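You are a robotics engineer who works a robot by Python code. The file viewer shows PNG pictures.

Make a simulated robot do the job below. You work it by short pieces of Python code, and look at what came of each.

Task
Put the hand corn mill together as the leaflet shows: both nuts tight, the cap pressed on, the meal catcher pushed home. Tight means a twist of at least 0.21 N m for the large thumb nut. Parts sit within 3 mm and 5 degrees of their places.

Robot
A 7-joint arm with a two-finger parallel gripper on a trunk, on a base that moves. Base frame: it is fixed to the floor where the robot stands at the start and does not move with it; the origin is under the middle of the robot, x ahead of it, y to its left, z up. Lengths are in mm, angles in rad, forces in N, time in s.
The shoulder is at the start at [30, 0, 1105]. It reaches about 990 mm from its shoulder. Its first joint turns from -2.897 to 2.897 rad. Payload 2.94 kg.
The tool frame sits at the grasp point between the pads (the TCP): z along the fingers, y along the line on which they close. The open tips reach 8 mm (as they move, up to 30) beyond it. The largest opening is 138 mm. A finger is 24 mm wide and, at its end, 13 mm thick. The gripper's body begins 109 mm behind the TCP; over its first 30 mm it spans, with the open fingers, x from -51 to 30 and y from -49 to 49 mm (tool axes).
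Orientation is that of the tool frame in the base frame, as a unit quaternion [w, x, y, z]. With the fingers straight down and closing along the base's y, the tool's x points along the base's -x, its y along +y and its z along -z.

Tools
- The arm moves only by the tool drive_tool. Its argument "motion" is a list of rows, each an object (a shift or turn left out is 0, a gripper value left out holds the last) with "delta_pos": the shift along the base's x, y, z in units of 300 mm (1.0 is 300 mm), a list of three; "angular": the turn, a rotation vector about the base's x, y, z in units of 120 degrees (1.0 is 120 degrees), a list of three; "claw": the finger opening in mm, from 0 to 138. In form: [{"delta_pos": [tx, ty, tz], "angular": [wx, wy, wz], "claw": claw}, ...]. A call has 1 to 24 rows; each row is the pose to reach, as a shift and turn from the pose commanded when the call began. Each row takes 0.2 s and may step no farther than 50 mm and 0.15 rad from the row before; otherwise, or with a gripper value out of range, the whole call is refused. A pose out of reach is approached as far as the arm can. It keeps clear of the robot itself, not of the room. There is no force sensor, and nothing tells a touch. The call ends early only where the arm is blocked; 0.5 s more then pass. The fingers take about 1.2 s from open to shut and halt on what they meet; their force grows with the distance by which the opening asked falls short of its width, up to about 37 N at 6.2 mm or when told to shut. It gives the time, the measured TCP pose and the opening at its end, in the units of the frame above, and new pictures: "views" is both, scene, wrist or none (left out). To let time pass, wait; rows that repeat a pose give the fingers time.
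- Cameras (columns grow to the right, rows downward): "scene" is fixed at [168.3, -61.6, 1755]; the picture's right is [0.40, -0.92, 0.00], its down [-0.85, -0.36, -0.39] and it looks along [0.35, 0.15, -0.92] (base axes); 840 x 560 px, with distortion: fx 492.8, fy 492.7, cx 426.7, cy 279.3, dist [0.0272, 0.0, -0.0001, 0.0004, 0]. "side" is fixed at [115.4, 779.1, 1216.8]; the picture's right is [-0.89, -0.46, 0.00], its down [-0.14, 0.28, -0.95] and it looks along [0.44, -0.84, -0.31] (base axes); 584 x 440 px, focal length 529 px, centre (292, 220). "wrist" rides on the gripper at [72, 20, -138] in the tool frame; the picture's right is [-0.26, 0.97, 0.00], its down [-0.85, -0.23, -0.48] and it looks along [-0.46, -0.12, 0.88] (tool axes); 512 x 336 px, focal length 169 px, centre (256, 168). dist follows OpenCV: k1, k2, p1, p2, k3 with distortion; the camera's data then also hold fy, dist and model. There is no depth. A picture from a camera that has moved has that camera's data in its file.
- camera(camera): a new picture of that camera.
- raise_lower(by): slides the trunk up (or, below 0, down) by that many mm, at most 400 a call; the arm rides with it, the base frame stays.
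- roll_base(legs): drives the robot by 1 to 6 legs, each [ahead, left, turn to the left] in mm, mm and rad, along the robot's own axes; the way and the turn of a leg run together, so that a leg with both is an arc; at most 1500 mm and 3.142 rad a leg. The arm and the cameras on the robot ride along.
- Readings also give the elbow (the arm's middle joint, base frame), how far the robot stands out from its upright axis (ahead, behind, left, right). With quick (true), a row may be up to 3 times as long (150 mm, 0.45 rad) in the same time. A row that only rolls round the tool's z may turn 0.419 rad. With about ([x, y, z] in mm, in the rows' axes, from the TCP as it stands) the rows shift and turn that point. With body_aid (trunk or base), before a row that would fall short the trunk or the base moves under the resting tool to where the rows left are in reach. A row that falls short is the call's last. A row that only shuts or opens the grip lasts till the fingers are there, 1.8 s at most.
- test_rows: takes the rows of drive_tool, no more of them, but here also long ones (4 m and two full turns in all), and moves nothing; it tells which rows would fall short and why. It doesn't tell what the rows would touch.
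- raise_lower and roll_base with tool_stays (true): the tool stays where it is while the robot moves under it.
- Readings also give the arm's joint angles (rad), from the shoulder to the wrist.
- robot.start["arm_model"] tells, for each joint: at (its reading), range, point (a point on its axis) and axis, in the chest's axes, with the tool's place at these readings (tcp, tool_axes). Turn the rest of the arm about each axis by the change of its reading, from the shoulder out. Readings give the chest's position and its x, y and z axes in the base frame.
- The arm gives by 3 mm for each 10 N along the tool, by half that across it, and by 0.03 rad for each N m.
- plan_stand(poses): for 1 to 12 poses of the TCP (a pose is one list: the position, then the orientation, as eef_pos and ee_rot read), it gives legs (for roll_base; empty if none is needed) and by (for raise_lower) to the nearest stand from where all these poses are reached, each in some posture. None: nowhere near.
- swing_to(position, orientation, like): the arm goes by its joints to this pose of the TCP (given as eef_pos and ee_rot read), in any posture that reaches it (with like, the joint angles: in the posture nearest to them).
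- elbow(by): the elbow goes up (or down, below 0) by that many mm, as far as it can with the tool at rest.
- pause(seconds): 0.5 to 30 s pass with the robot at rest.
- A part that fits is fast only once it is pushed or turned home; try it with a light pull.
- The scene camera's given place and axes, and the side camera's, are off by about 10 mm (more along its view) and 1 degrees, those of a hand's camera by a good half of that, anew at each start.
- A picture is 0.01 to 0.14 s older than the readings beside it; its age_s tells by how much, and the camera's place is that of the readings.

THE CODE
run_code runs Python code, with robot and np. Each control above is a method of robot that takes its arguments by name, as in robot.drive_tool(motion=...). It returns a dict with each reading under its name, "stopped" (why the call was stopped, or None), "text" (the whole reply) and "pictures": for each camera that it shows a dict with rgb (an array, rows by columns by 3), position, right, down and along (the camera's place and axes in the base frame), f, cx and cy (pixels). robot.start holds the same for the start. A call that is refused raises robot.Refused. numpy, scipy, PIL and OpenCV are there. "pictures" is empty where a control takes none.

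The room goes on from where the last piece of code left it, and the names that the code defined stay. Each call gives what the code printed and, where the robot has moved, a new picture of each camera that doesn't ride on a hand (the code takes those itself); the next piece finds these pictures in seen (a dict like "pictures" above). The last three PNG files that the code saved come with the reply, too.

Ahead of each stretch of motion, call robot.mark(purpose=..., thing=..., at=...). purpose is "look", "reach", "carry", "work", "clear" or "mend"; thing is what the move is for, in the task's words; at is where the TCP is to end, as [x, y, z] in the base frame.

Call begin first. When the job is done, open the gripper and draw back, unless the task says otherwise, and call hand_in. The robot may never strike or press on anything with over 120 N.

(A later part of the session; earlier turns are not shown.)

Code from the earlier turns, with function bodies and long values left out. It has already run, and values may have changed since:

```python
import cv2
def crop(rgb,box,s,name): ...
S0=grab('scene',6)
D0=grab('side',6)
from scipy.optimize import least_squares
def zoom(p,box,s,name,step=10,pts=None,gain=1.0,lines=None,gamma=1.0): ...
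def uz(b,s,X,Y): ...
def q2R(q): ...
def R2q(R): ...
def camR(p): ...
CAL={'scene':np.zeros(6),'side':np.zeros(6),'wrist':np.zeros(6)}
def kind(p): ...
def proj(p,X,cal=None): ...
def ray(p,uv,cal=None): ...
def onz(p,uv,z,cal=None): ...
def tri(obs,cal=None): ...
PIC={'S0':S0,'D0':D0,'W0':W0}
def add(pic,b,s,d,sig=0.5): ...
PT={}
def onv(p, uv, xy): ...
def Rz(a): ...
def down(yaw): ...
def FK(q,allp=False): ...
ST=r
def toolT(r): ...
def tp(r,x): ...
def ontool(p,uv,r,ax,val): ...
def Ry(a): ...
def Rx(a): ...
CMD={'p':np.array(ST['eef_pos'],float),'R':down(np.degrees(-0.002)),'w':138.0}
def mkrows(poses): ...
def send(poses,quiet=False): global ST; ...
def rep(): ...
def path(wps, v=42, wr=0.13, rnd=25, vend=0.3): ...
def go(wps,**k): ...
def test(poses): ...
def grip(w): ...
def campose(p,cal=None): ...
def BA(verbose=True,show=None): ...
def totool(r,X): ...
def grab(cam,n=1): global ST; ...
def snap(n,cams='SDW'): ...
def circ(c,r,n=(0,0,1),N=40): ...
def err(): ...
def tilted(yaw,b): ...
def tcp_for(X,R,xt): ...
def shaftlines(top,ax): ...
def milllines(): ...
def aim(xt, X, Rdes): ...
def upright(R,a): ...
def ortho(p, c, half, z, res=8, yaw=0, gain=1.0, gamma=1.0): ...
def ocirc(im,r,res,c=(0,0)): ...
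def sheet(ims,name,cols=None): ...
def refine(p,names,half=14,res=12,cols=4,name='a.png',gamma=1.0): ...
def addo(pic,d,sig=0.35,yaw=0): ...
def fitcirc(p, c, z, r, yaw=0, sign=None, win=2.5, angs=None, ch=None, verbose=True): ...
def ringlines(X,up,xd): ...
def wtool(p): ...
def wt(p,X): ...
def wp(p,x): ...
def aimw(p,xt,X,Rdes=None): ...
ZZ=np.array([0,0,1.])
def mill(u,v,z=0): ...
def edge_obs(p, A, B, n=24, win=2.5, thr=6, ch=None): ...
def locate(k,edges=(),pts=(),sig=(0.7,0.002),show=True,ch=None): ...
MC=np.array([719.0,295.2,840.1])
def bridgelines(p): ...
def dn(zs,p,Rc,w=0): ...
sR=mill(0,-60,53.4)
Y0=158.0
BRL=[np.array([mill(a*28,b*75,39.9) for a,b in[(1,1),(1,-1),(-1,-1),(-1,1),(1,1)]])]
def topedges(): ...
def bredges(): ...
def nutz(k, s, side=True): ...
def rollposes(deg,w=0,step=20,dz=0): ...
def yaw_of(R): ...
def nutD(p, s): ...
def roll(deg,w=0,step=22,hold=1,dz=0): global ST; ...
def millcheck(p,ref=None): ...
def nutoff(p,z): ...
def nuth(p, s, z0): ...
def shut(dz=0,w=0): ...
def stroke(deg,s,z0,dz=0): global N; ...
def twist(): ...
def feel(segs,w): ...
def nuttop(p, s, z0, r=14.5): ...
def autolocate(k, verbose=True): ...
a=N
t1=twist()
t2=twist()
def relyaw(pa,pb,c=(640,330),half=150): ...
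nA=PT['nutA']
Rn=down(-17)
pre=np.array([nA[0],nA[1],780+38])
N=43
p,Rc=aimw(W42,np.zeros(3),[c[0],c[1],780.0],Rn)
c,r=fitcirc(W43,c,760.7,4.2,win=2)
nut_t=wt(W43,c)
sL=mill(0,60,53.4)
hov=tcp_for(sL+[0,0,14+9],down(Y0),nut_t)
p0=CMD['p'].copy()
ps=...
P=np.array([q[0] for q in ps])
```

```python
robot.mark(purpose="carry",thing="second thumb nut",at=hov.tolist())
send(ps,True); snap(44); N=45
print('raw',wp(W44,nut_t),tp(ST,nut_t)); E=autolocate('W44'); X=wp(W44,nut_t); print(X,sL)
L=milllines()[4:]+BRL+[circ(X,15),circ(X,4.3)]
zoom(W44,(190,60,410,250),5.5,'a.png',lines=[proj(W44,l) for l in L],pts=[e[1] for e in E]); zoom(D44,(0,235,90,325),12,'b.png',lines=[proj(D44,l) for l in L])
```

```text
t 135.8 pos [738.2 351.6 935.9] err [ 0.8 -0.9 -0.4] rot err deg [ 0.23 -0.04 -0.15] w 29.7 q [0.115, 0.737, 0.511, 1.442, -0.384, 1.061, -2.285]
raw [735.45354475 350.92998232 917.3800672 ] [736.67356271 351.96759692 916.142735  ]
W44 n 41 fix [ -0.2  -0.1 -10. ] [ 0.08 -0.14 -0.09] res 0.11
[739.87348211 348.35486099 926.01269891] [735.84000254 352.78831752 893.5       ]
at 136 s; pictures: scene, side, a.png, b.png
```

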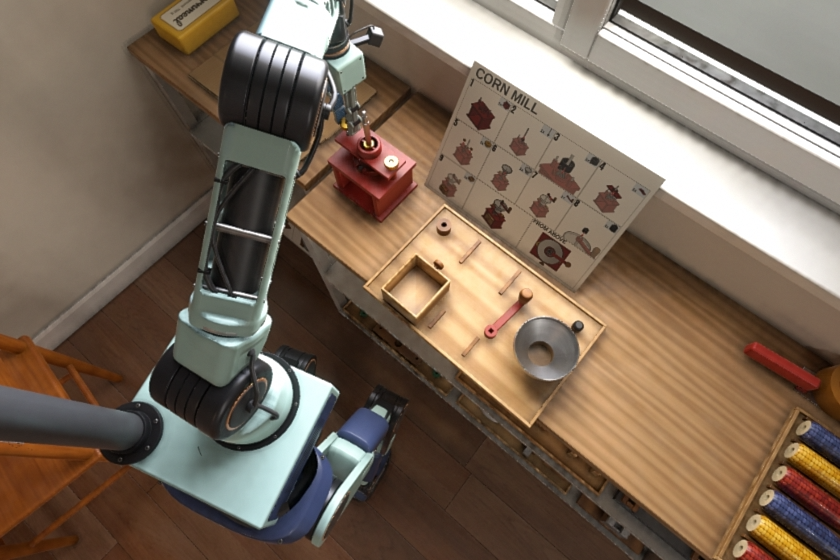

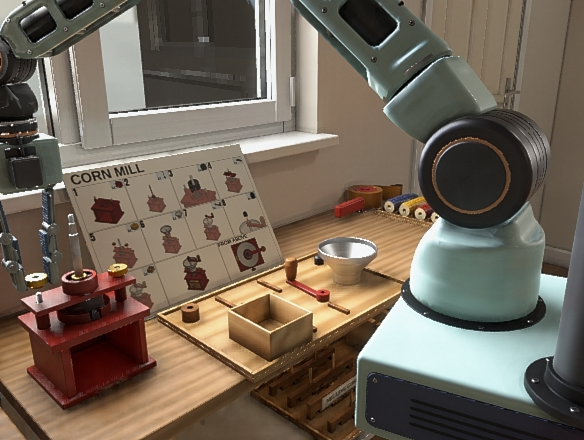

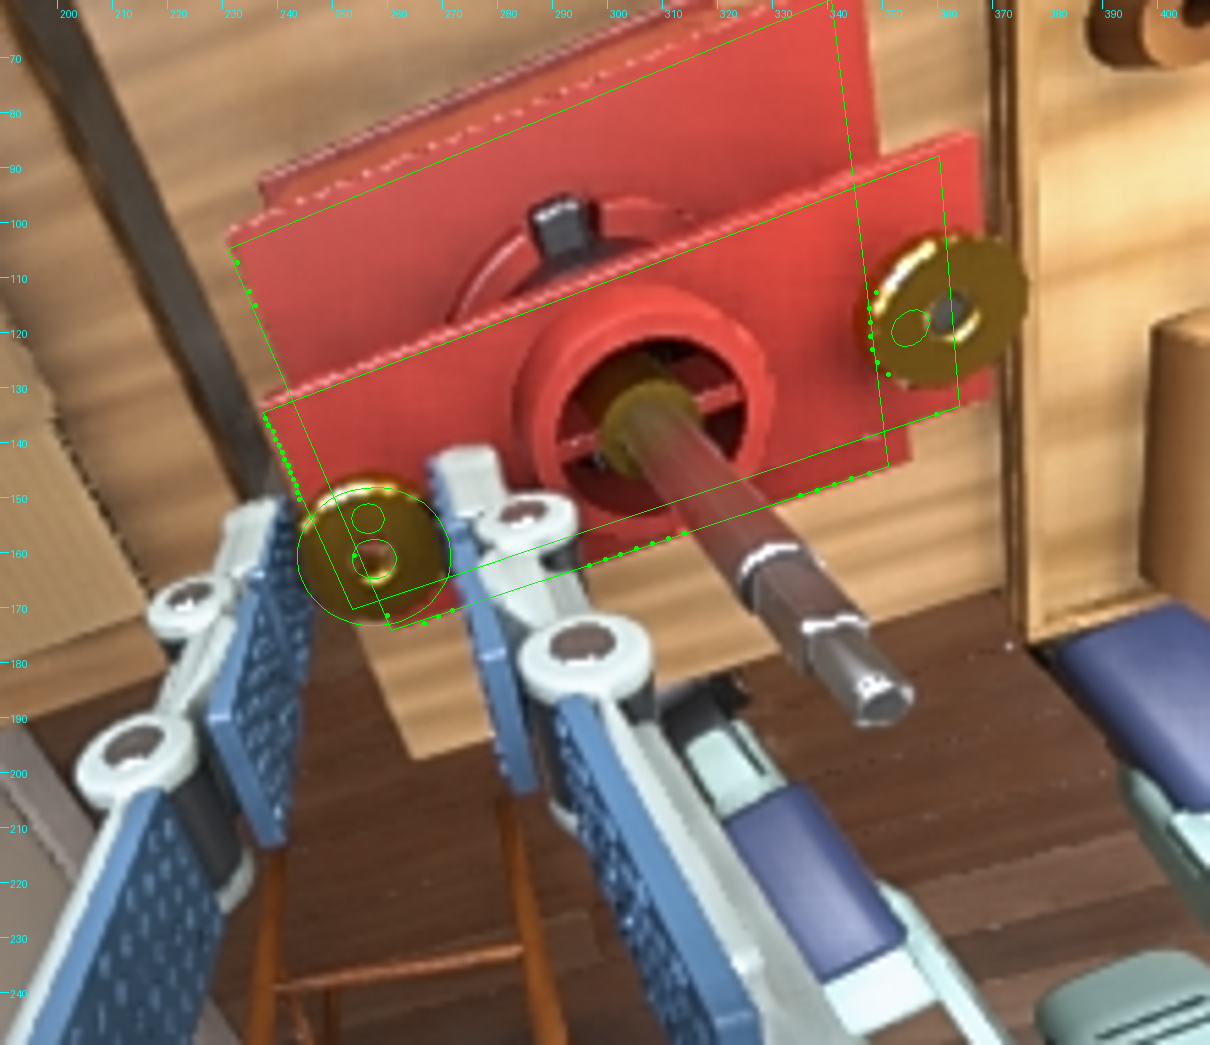

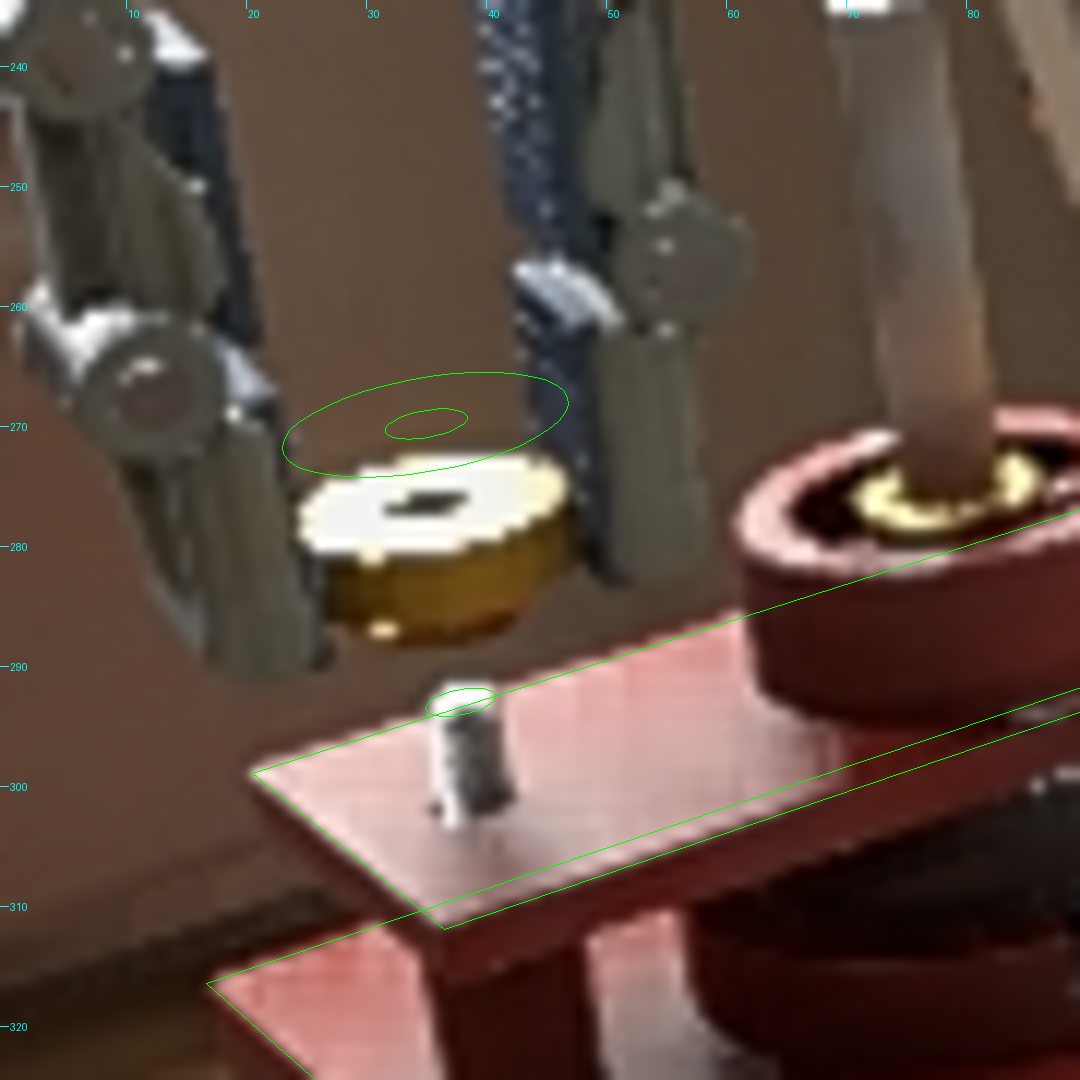

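```python
CAL['W44']=np.zeros(6); b=(190,60)
E=locate('W44',[(mill(-60,-60),mill(-60,-75)),(mill(-60,25),mill(-60,-15)),(mill(28,75,40),mill(10,75,40)),(mill(60,75),mill(35,75))],[(mill(0,-60,55.1),uz(b,5.5,953,315)),(mill(0,0,154),uz(b,5.5,886,702)),(mill(-60,-75),uz(b,5.5,912,461)),(mill(-28,-75,40),uz(b,5.5,990,398))],ch=(1,-1.3,0))
X=wp(W44,nut_t); print(X,sL)
print('side',onv(D44,uz((0,235),12,426,503),sL),onv(D44,uz((0,235),12,460,700),sL), 'model',onv(D44,proj(D44,X),sL))
L=milllines()[4:]+BRL+[circ(X,15),circ(X,4.3)]
zoom(W44,(190,60,410,250),5.5,'a.png',lines=[proj(W44,l) for l in L],pts=[e[1] for e in E])
```

```text
W44 pose fix [-0.72 -0.03  0.55] [-0.04 -0.05 -0.29] n 96 med res px 0.09 [-0.67 -0.05 -1.68 -0.   -0.15  0.09  0.38 -0.15]
[735.72443666 351.85646497 916.93987338] [735.84000254 352.78831752 893.5       ]
side (np.float64(918.7), np.float64(-0.0)) (np.float64(893.7), np.float64(-0.0)) model (np.float64(917.1), np.float64(0.8))
at 136 s; pictures: a.png
```

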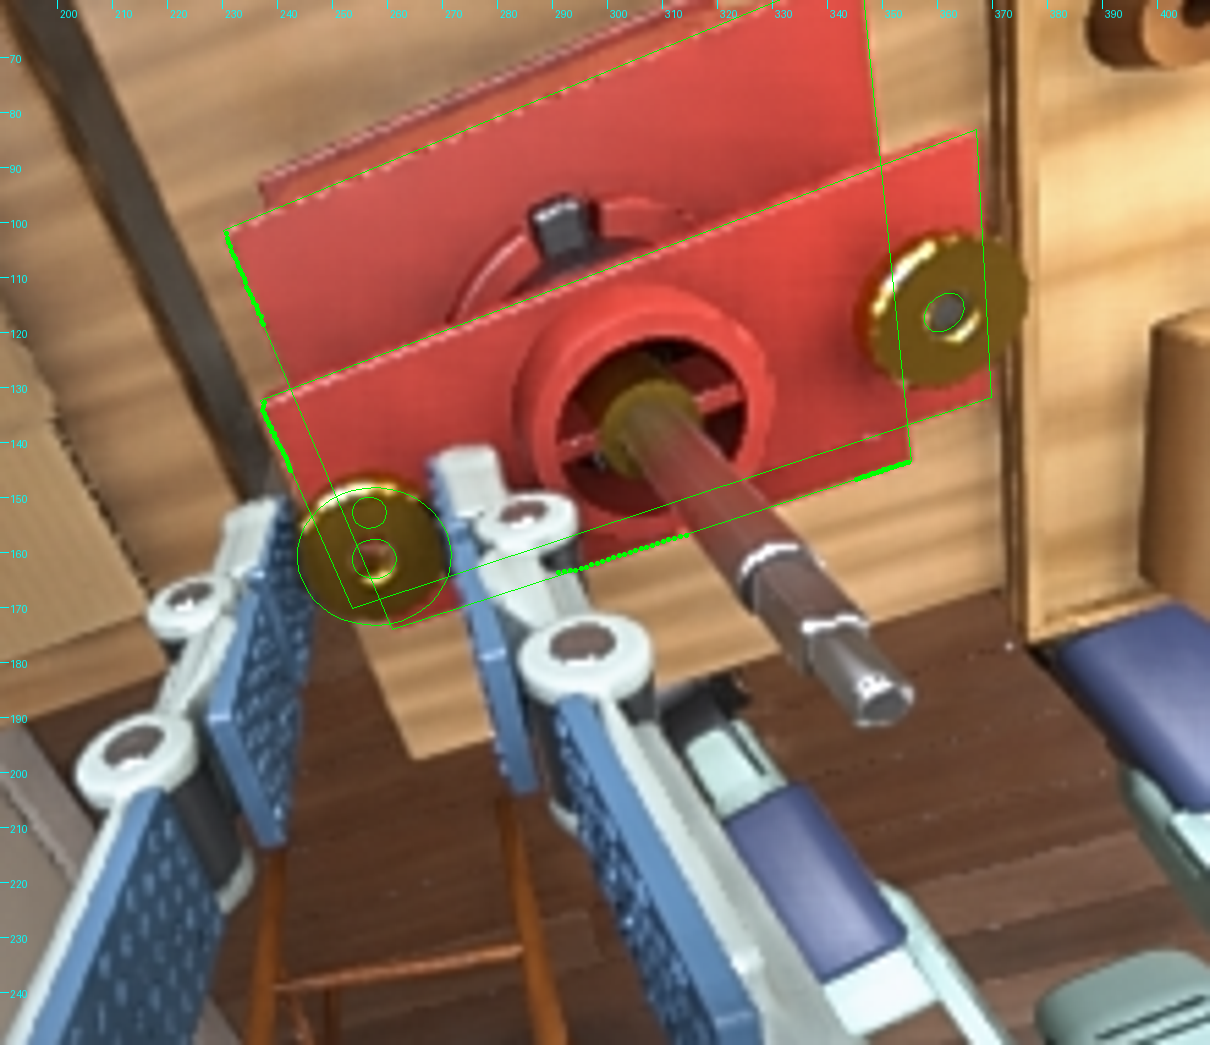

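```python
X2=tri([(W44,proj(W44,X)),(D44,uz((0,235),12,426,503))]); print(X2)
Xe=(X+X2)/2; nut_t=wt(W44,Xe); print(Xe,nut_t)
p,Rc=aimw(W44,nut_t,[sL[0],sL[1],917.5],down(Y0))
dn([2,5,8,10.5,13,15,15],p,Rc)
if err()[2]<3: dn([17.5,20,20],p,Rc)
snap(45,'DW'); N=46
print(wp(W45,nut_t),nuttop(D45,sL,900.5))
sheet([zoom(W44,(230,135,285,185),10,None),zoom(W45,(230,135,285,185),10,None)],'a.png'); zoom(D45,(0,255,75,320),12,'b.png')
```

```text
[736.50592409 351.84452014 918.24273809]
[736.11518037 351.85049255 917.59130573] [-1.1726298   0.16997084 19.10635599]
t 137.4 pos [737.6 352.9 922.8] err [ 0.5 -0.6  1.6] rot err deg [-0.08  0.11  0.01] w 29.7 q [0.101, 0.761, 0.501, 1.443, -0.398, 1.045, -2.269]
t 138.1 pos [736.8 352.7 919.9] err [-0.3 -0.8  3.7] rot err deg [-0.17  0.25  0.01] w 29.7 q [0.099, 0.764, 0.499, 1.447, -0.401, 1.038, -2.267]
t 138.1 pos [736.8 352.7 919.9] err [-0.3 -0.8  3.7] rot err deg [-0.17  0.25  0.01] w 29.7 q [0.099, 0.764, 0.499, 1.447, -0.401, 1.038, -2.267]
[734.42851727 352.17611295 899.21131596] 900.92
at 138 s; pictures: scene, side, a.png, b.png
```

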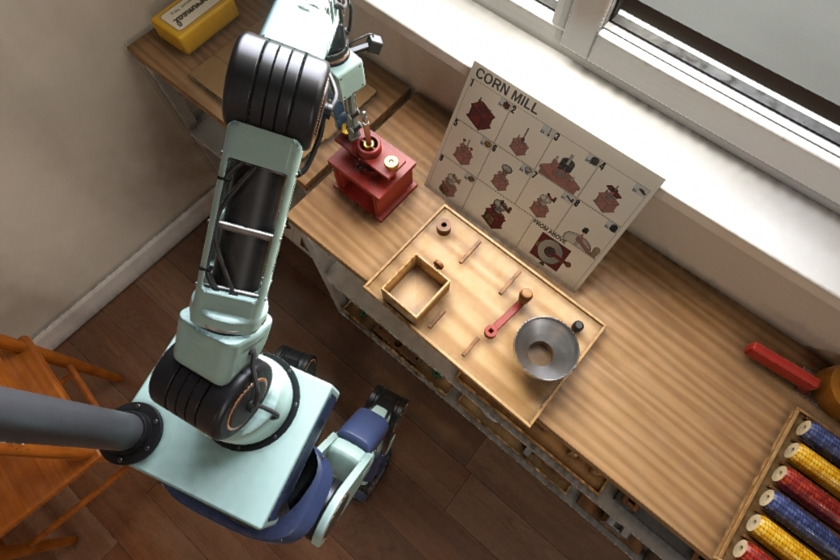

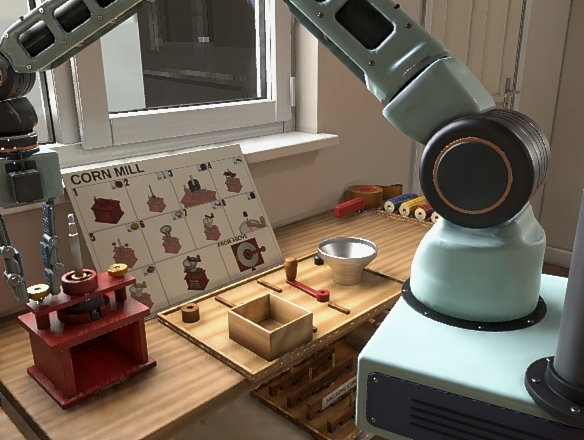

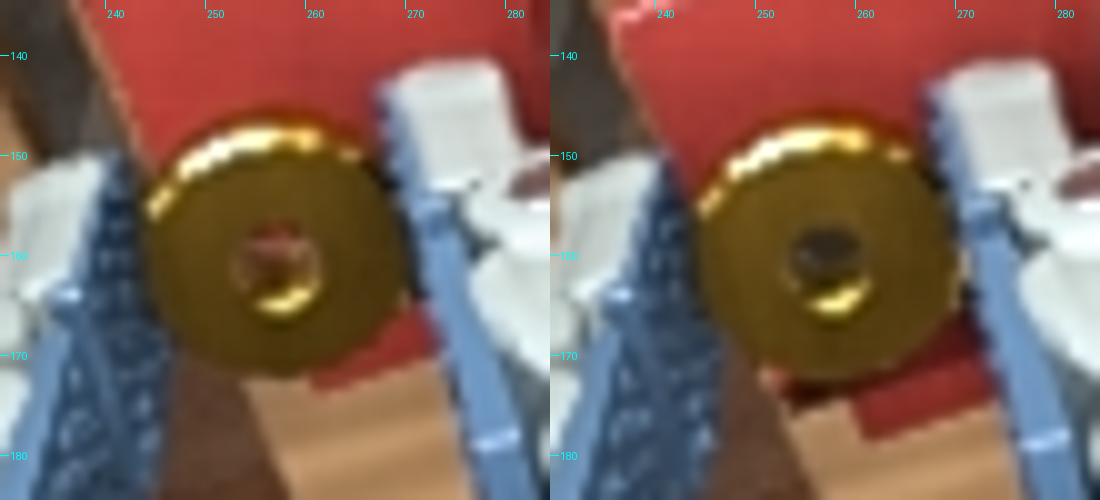

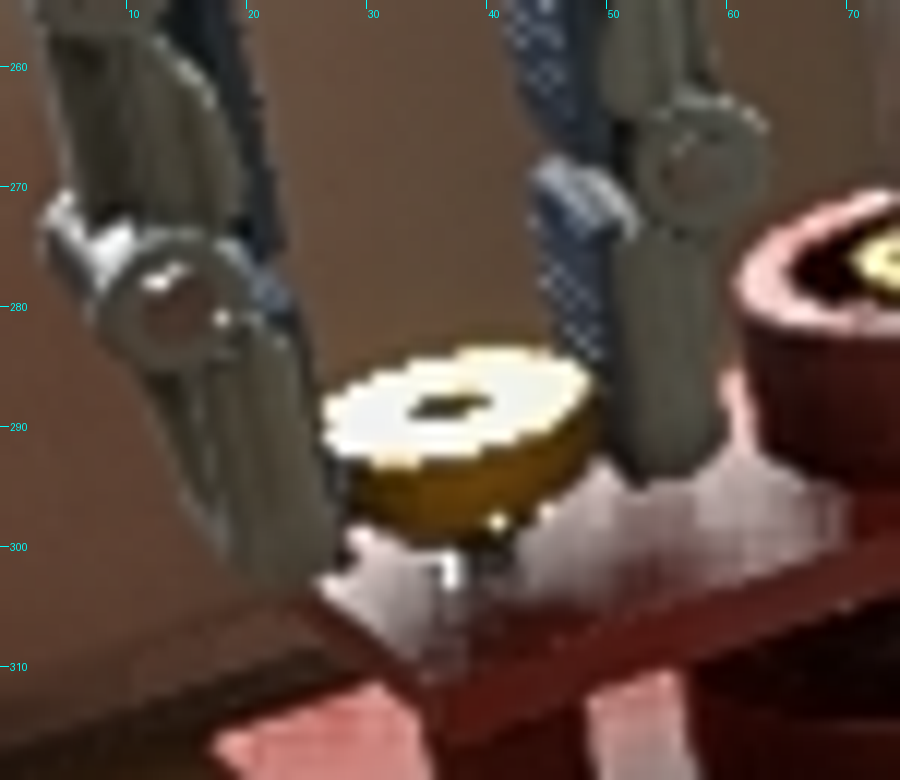

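```python
robot.mark(purpose="work",thing="second thumb nut",at=[735.8,352.8,915.5])
send([(np.array([736.1,353.0,CMD['p'][2]]),CMD['R'],0)],True)
roll(320,step=23.5,hold=0)
send([(CMD['p'],CMD['R'],36)],True); roll(-340,w=36,step=23.5,hold=0); snap(N,'DW'); N+=1
p=PIC['D%d'%(N-1)]; print(nuttop(p,sL,899.5),nuth(p,sL,899.5),millcheck(p))
zoom(PIC['W%d'%(N-1)],(220,130,295,190),8,'a.png'); zoom(p,(0,255,75,320),12,'b.png')
```

```text
t 141.6 pos [736.4 351.7 917. ] err [ 0.3 -1.3  0.8] rot err deg [0.18 0.28 0.1 ] w 29.2 q [-0.695, 0.845, -0.761, 1.454, 0.618, 1.098, 2.646]
t 145.8 pos [736.  353.1 916.5] err [-0.1  0.1  0.3] rot err deg [-0.34 -0.28  0.67] w 36.3 q [0.145, 0.778, 0.572, 1.463, -0.468, 1.038, -2.576]
t 145.8 pos [736.  353.1 916.5] err [-0.1  0.1  0.3] rot err deg [-0.34 -0.28  0.67] w 36.3 q [0.145, 0.778, 0.572, 1.463, -0.468, 1.038, -2.576]
899.84 899.42 [[0.05999999865889549, -0.12999999523162842], [0.05999999865889549, 0.019999999552965164]]
at 146 s; pictures: scene, side, a.png, b.png
```

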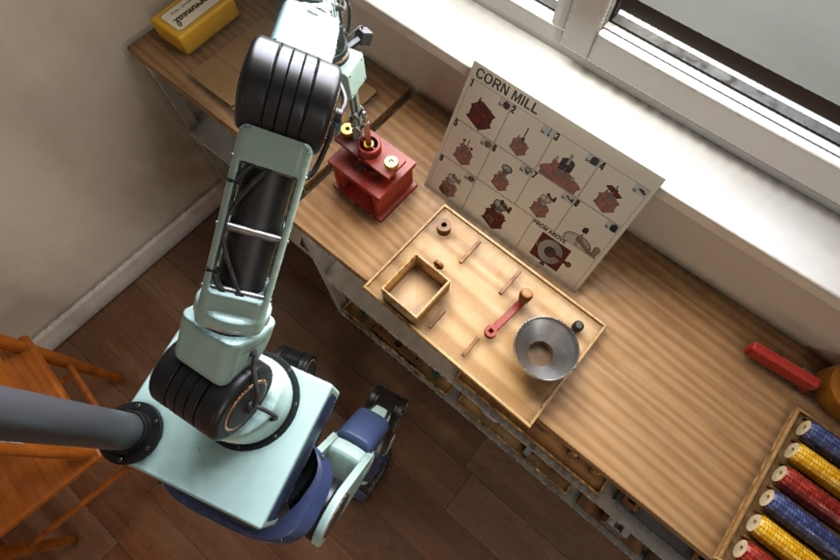

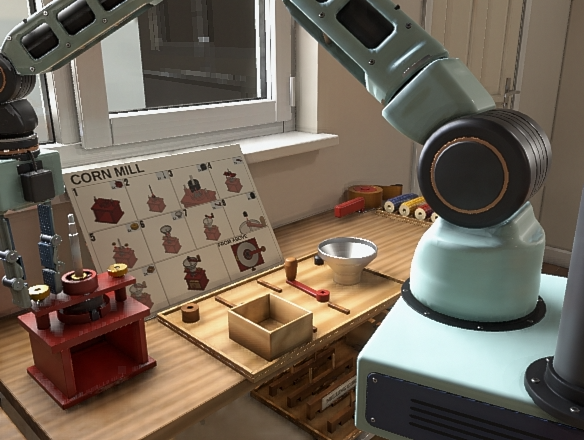

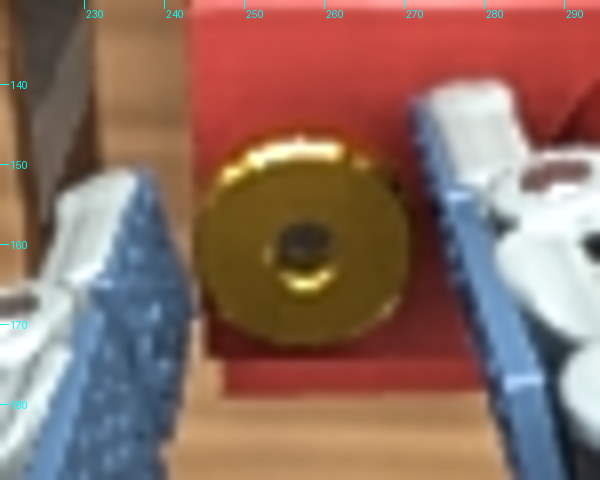

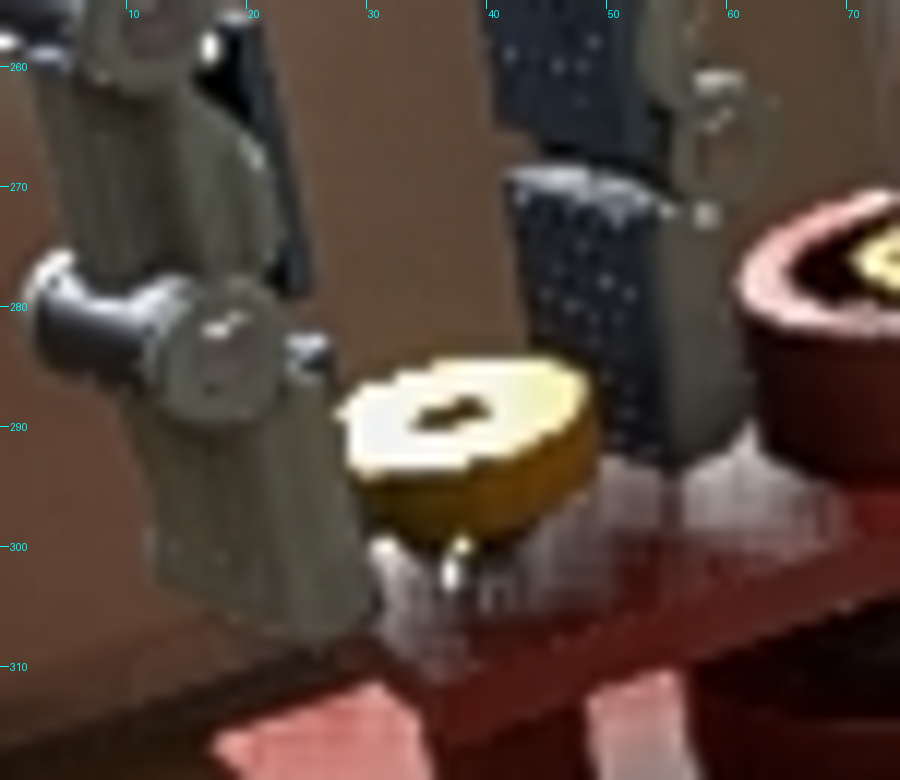

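```python
def stroke(deg,s,z0,dz=0,w=0):
    global N
    shut(dz,w); roll(deg,w=w,step=23.5,hold=0); tw=twist()
    send([(CMD['p'],CMD['R'],36)],True); roll(-deg,w=36,step=23.5,hold=0); snap(N,'DW'); p=PIC['D%d'%N]; N+=1
    h=nuttop(p,s,z0); print('nut top',h,'twist',round(tw,2),'mill',np.round(millcheck(p),2).tolist()); return h
h=899.84
for i in range(3):
    h2=stroke(340,sL,h-1.2,dz=0 if i<2 else -0.0)
    if h-h2<0.6: print('little descent'); h=h2; break
    h=h2
sheet([zoom(PIC['D%d'%k],(15,275,65,320),8,None,step=5) for k in range(46,N)],'b.png')
```

```text
t 150.1 pos [736.7 352.2 915.6] err [ 0.6 -0.8 -0.6] rot err deg [-0.04  0.24 -0.35] w 29.9 q [-0.693, 0.845, -0.757, 1.456, 0.614, 1.093, 2.653]
t 154.5 pos [736.7 351.8 917. ] err [ 0.6 -1.2  0.8] rot err deg [-0.33  0.06  0.32] w 35.6 q [0.131, 0.778, 0.553, 1.45, -0.45, 1.045, -2.585]
t 154.5 pos [736.7 351.8 917. ] err [ 0.6 -1.2  0.8] rot err deg [-0.33  0.06  0.32] w 35.6 q [0.131, 0.778, 0.553, 1.45, -0.45, 1.045, -2.585]
nut top 898.52 twist -0.35 mill [[0.09, -0.07], [0.06, 0.08]]
t 158.7 pos [735.7 351.6 914.8] err [-0.4 -1.4 -1.4] rot err deg [ 0.18  0.28 -0.35] w 29.7 q [-0.689, 0.845, -0.754, 1.454, 0.614, 1.091, 2.651]
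t 162.9 pos [737.2 354.2 917.1] err [1.1 1.2 0.9] rot err deg [-0.11 -0.4   0.21] w 36.7 q [0.138, 0.773, 0.559, 1.461, -0.452, 1.033, -2.585]
t 162.9 pos [737.2 354.2 917.1] err [1.1 1.2 0.9] rot err deg [-0.11 -0.4   0.21] w 36.7 q [0.138, 0.773, 0.559, 1.461, -0.452, 1.033, -2.585]
nut top 897.32 twist -0.35 mill [[0.12, -0.09], [0.06, 0.02]]
t 167.1 pos [738.4 353.  915.4] err [ 2.3  0.  -0.8] rot err deg [0.17 0.39 0.21] w 29.3 q [-0.696, 0.85, -0.764, 1.454, 0.621, 1.098, 2.639]
t 171.5 pos [736.8 352.2 917.1] err [ 0.7 -0.8  0.9] rot err deg [-0.33  0.18  0.09] w 36.2 q [0.129, 0.775, 0.55, 1.452, -0.445, 1.045, -2.585]
t 171.5 pos [736.8 352.2 917.1] err [ 0.7 -0.8  0.9] rot err deg [-0.33  0.18  0.09] w 36.2 q [0.129, 0.775, 0.55, 1.452, -0.445, 1.045, -2.585]
nut top 896.44 twist 0.21 mill [[0.05, -0.12], [0.08, 0.01]]
at 171 s; pictures: scene, side, b.png
```

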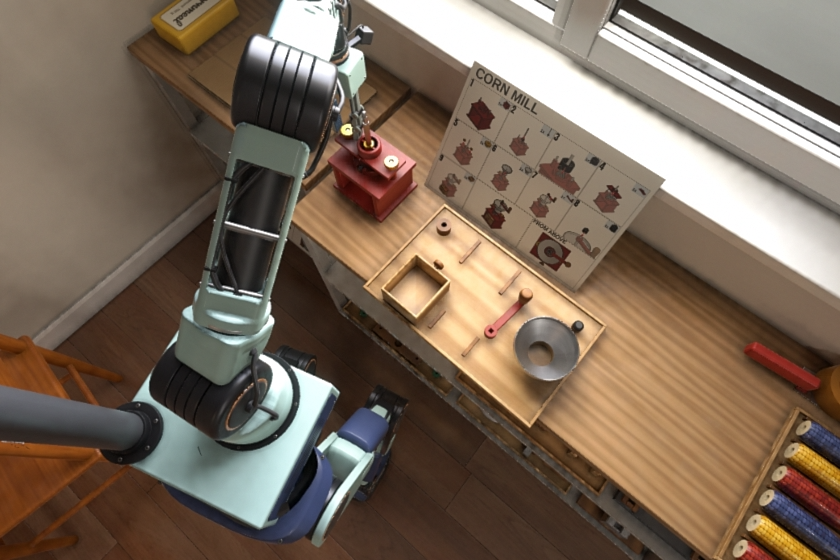

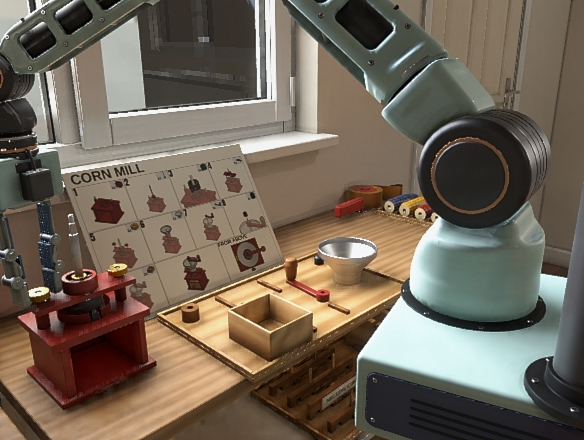

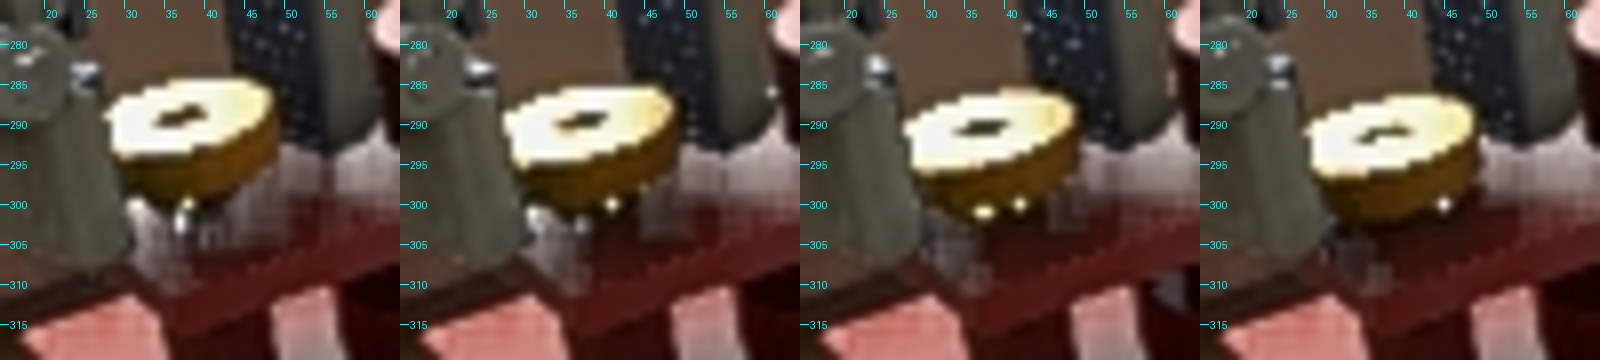

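```python
shut(0,0)
tot,hit=feel([160,45,45,23],0)
snap(N,'DW'); N+=1
```

```text
t 174.1 pos [736.2 352.  916.9] err [ 0.1 -1.   0.7] rot err deg [ 0.03 -0.21  0.46] w 29.1 q [-0.264, 0.707, -0.063, 1.456, 0.042, 0.979, -0.127]
  turned 160 twist deg 0.46 mill [[0.09, -0.09], [-0.04, 0.13]]
t 174.8 pos [736.8 352.7 916.7] err [ 0.7 -0.3  0.5] rot err deg [ 0.13 -0.04  0.67] w 29.1 q [-0.374, 0.717, -0.234, 1.457, 0.18, 0.988, 0.56]
  turned 205 twist deg 0.67 mill [[0.07, -0.12], [-0.04, 0.18]]
t 174.8 pos [736.8 352.7 916.7] err [ 0.7 -0.3  0.5] rot err deg [ 0.13 -0.04  0.67] w 29.1 q [-0.374, 0.717, -0.234, 1.457, 0.18, 0.988, 0.56]
at 175 s; pictures: scene, side
```

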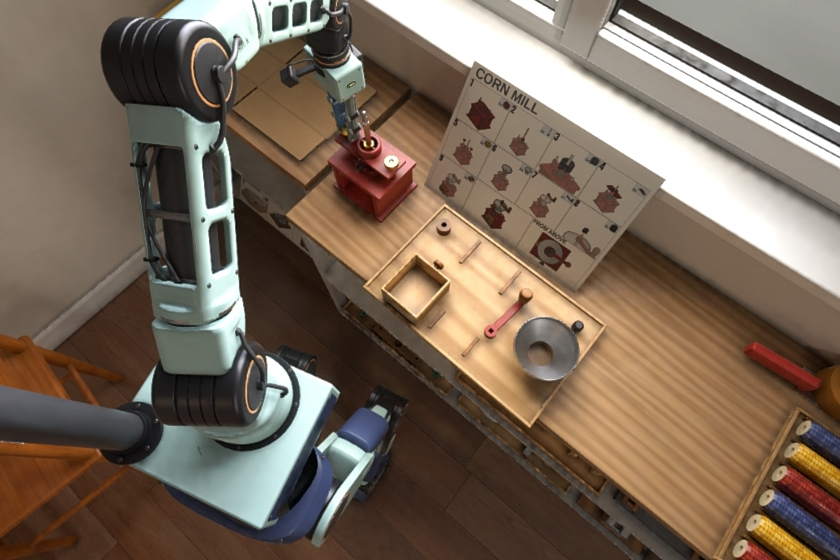

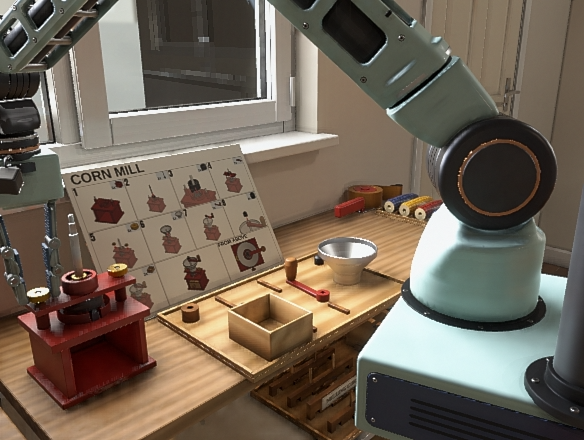

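```python
print('before',nuttop(PIC['D%d'%(N-1)],sL,895.5))
roll(60,w=0,step=20,hold=1); snap(N,'W'); a=N; N+=1
t1=twist(); print(t1)
if t1>0.45:
    grip(37); snap(N,'DW'); N+=1
    print('twist loaded',t1,'released',twist(),relyaw(PIC['W%d'%a],PIC['W%d'%(a+1)]),millcheck(PIC['D%d'%(a+1)]))
```

```text
before 895.86
t 176.5 pos [735.7 354.3 918.1] err [-0.4  1.3  1.9] rot err deg [0.23 0.1  0.56] w 29.1 q [-0.534, 0.761, -0.483, 1.456, 0.386, 1.025, 1.473]
t 176.5 pos [735.7 354.3 918.1] err [-0.4  1.3  1.9] rot err deg [0.23 0.1  0.56] w 29.1 q [-0.534, 0.761, -0.483, 1.456, 0.386, 1.025, 1.473]
0.5596783897431652
t 177.9 pos [737.  353.1 918.4] err [0.9 0.1 2.2] rot err deg [0.23 0.1  0.07] w 37.2 q [-0.534, 0.761, -0.485, 1.456, 0.387, 1.025, 1.48]
t 177.9 pos [737.  353.1 918.4] err [0.9 0.1 2.2] rot err deg [0.23 0.1  0.07] w 37.2 q [-0.534, 0.761, -0.485, 1.456, 0.387, 1.025, 1.48]
twist loaded 0.5596783897431652 released 0.07380566358362742 (array([ 0.13, -0.01, -0.56]), array([ 0.95, -1.64,  0.49]), 387) [[0.05000000074505806, -0.05999999865889549], [0.25999999046325684, 0.05000000074505806]]
at 178 s; pictures: scene, side
```

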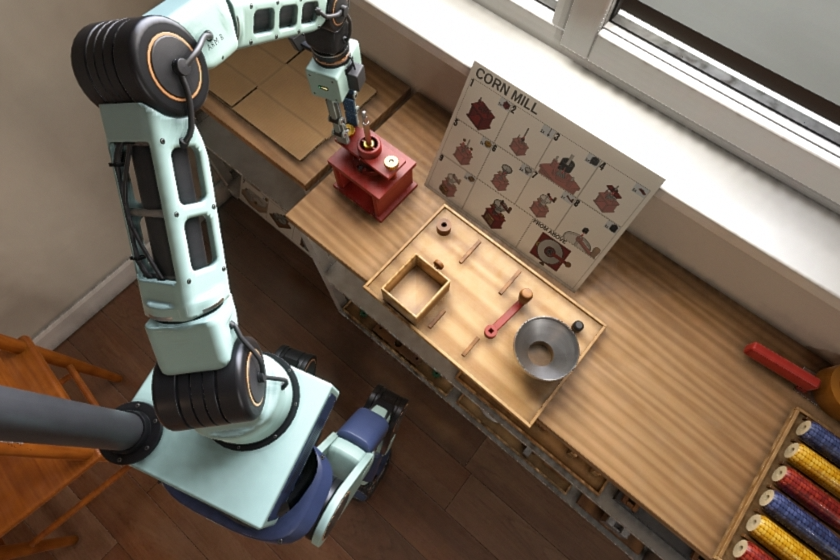

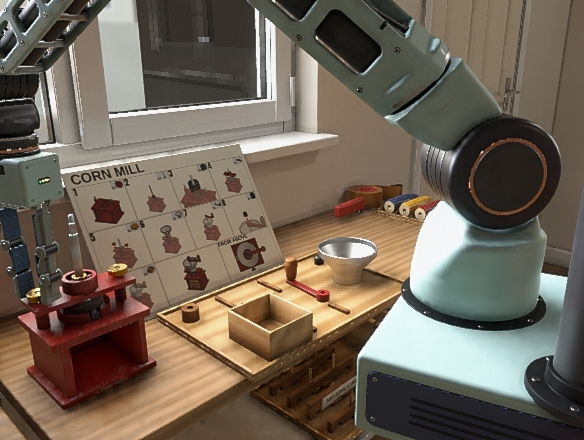

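```python
def fit_ring(obs,x0):
    # obs: list of (picture, [uv...]) on one horizontal circle; x = cx,cy,z,r
    def f(x):
        r=[]
        for p,uvs in obs:
            C=proj(p,circ([x[0],x[1],x[2]],x[3],N=720))
            r+= [np.linalg.norm(C-uv,axis=1).min() for uv in uvs]
        return np.array(r)
    def g(x):
        r=[]
        for p,uvs in obs:
            X=onz(p,np.array(uvs),x[2]); d=np.linalg.norm(X[:,:2]-x[:2],axis=1); Y=X.copy(); Y[:,:2]=x[:2]+(X[:,:2]-x[:2])/d[:,None]*x[3]
            r+=list(np.sign(d-x[3])*np.linalg.norm(proj(p,Y)-np.array(uvs),axis=1))
        return np.array(r)
    s=least_squares(g,x0,loss='soft_l1'); print(s.x.round(1),np.abs(s.fun).mean().round(2)); return s.x
rim=fit_ring([(S0,[uz((425,235),6,*v) for v in[(715,487),(535,660),(928,715),(750,876),(600,520),(850,545),(875,822),(590,798)]]),
 (D0,[uz((260,225),8,*v) for v in[(462,190),(942,185),(700,96),(700,270),(560,112),(850,112),(560,248),(860,246)]]),
 (W2,[uz((5,10),6.5,*v) for v in[(84,600),(230,480),(480,942),(612,810),(200,822),(480,592)]])],[490,-200,818,54])
H=np.array([rim[0],rim[1],rim[2]])
for n,v in dict(bandL=(468,225),bandR=(937,222),neckTopL=(583,378),neckTopR=(808,375),neckBotL=(585,450),neckBotR=(808,447)).items(): print(n,onv(D0,uz((260,225),8,*v),H))
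def hoplines(H,up=ZZ): return [circ(H,rim[3],up),circ(H-10*up,rim[3],up),circ(H-52*up,25,up),circ(H-(rim[2]-746.4)*up,25,up),circ(H-(rim[2]-746.4)*up,27,up)]
zoom(W23,(0,0,190,160),6,'a.png',lines=[proj(W23,l) for l in hoplines(H)])
zoom(W42,(205,170,335,275),8,'b.png',lines=[proj(W42,l) for l in hoplines(H)])
zoom(W23,(330,130,512,290),7,'c.png',gain=1.3)
```

```text
[ 486.2 -182.8  820.4   61.9] 0.4
bandL (np.float64(806.3), np.float64(-60.1))
bandR (np.float64(812.0), np.float64(61.4))
neckTopL (np.float64(762.8), np.float64(-29.2))
neckTopR (np.float64(766.3), np.float64(29.9))
neckBotL (np.float64(741.9), np.float64(-28.3))
neckBotR (np.float64(745.6), np.float64(30.6))
at 178 s; pictures: a.png, b.png, c.png
```

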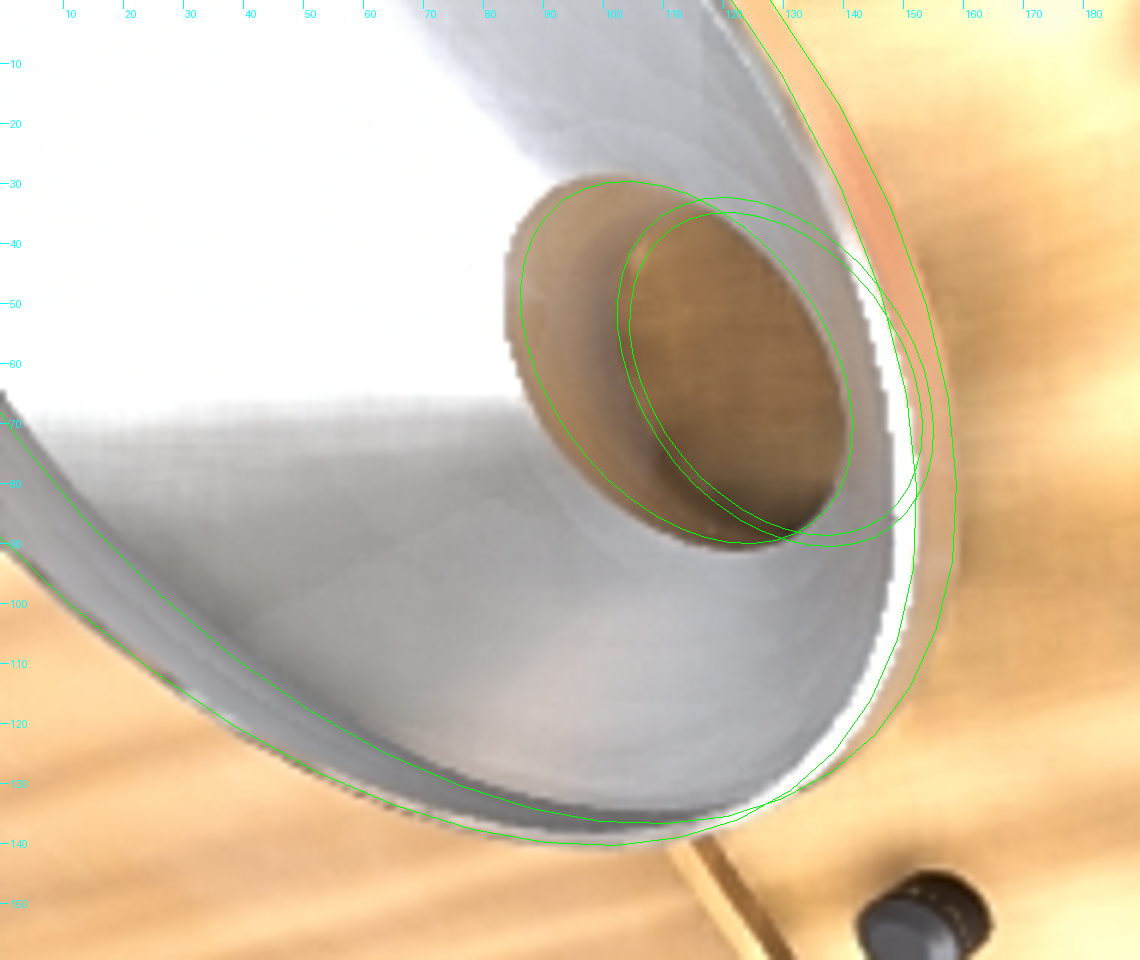

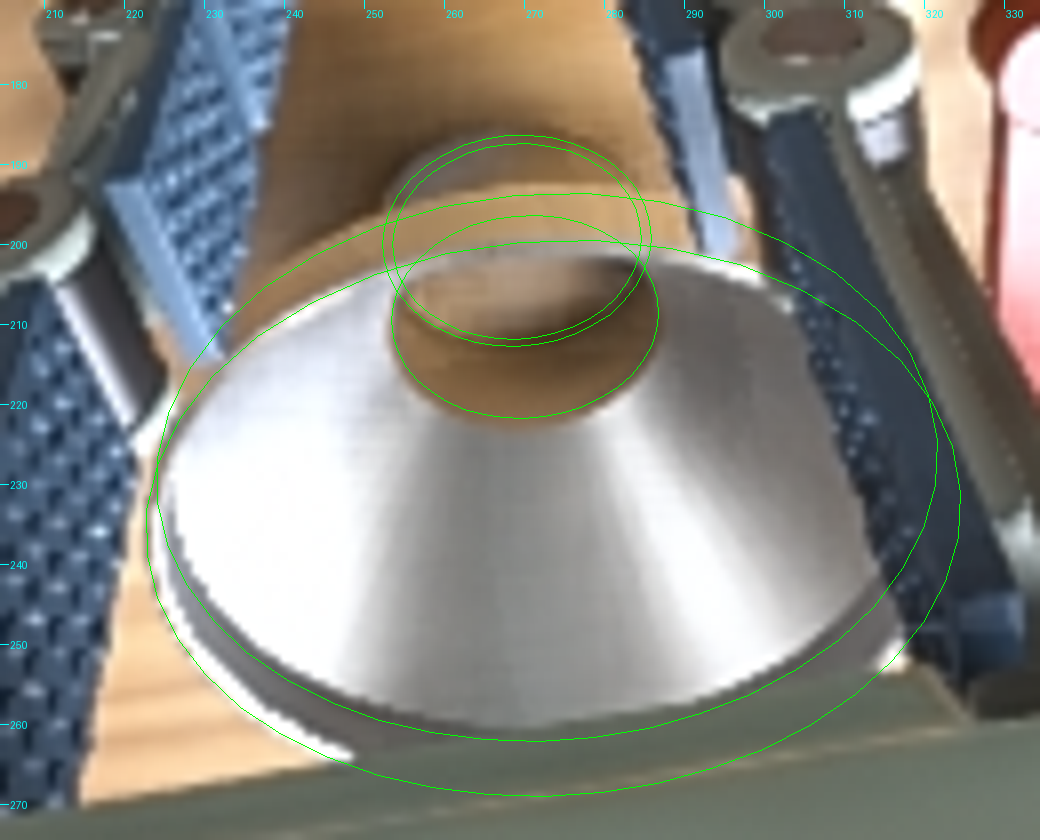

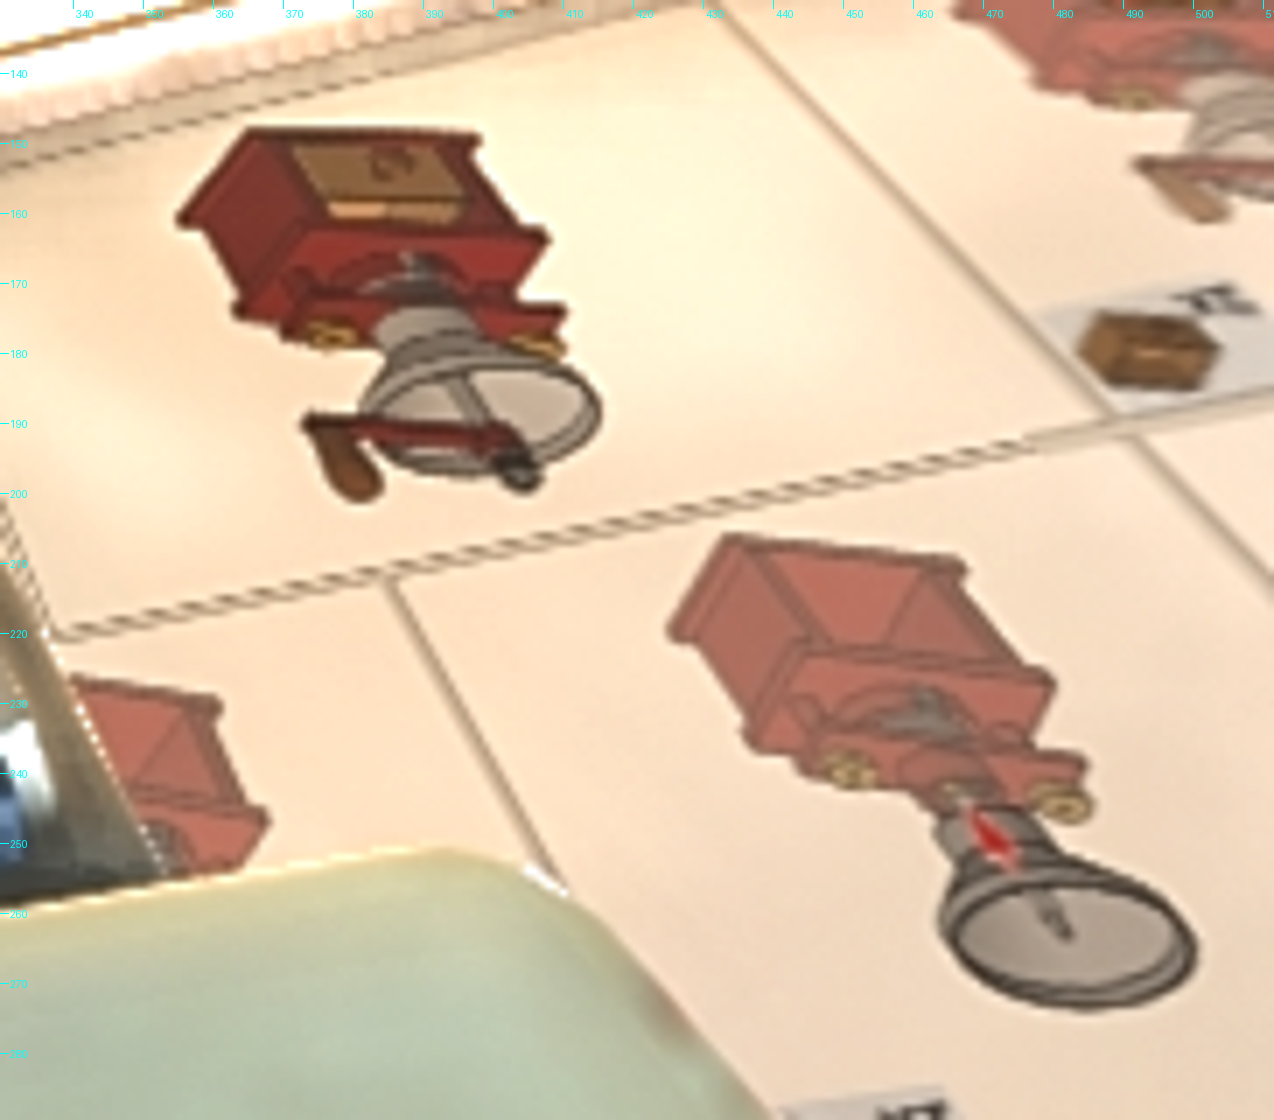

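```python
p0=CMD['p'].copy(); Rc=CMD['R']; Rh=down(-35)
pre=np.array([H[0],H[1],815.7+40])
robot.mark(purpose="clear",thing="second thumb nut",at=(p0+[0,0,130]).tolist())
ps=path([(p0+[0,0,135],Rc,37),([690,240,1050],down(-75),70),([pre[0]+8,pre[1]+20,915],Rh,138),(pre,Rh,138)],v=46,rnd=22); print(len(ps)); test(ps)
print(np.array([p[0] for p in ps[:8]]).round())
robot.mark(purpose="reach",thing="hopper",at=pre.tolist())
send(ps,True); snap(54); N=55
print('nuts',nuttop(D54,sL,895.5),nuttop(D54,sR,895.2),nuth(D54,sL,895.2),nuth(D54,sR,895.2),millcheck(D54))
zoom(W54,(130,40,380,260),5,'a.png',lines=[proj(W54,l) for l in hoplines(H)]); zoom(D54,(10,200,160,340),7,'b.png')
```

```text
20
every row is in reach
[[ 736.  353.  936.]
 [ 736.  353.  971.]
 [ 736.  353. 1014.]
 [ 733.  345. 1049.]
 [ 717.  306. 1051.]
 [ 701.  266. 1050.]
 [ 683.  226. 1045.]
 [ 665.  189. 1033.]]
t 182.4 pos [ 485.8 -182.6  857.1] err [-0.4  0.2  1.4] rot err deg [ 0.22 -0.07  0.2 ] w 135.1 q [0.628, 0.719, -0.415, 1.724, 0.389, 0.784, -0.623]
nuts 895.74 895.14 896.0 895.7 [[0.009999999776482582, 0.009999999776482582], [0.23000000417232513, 0.09000000357627869]]
at 182 s; pictures: scene, side, a.png, b.png
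```

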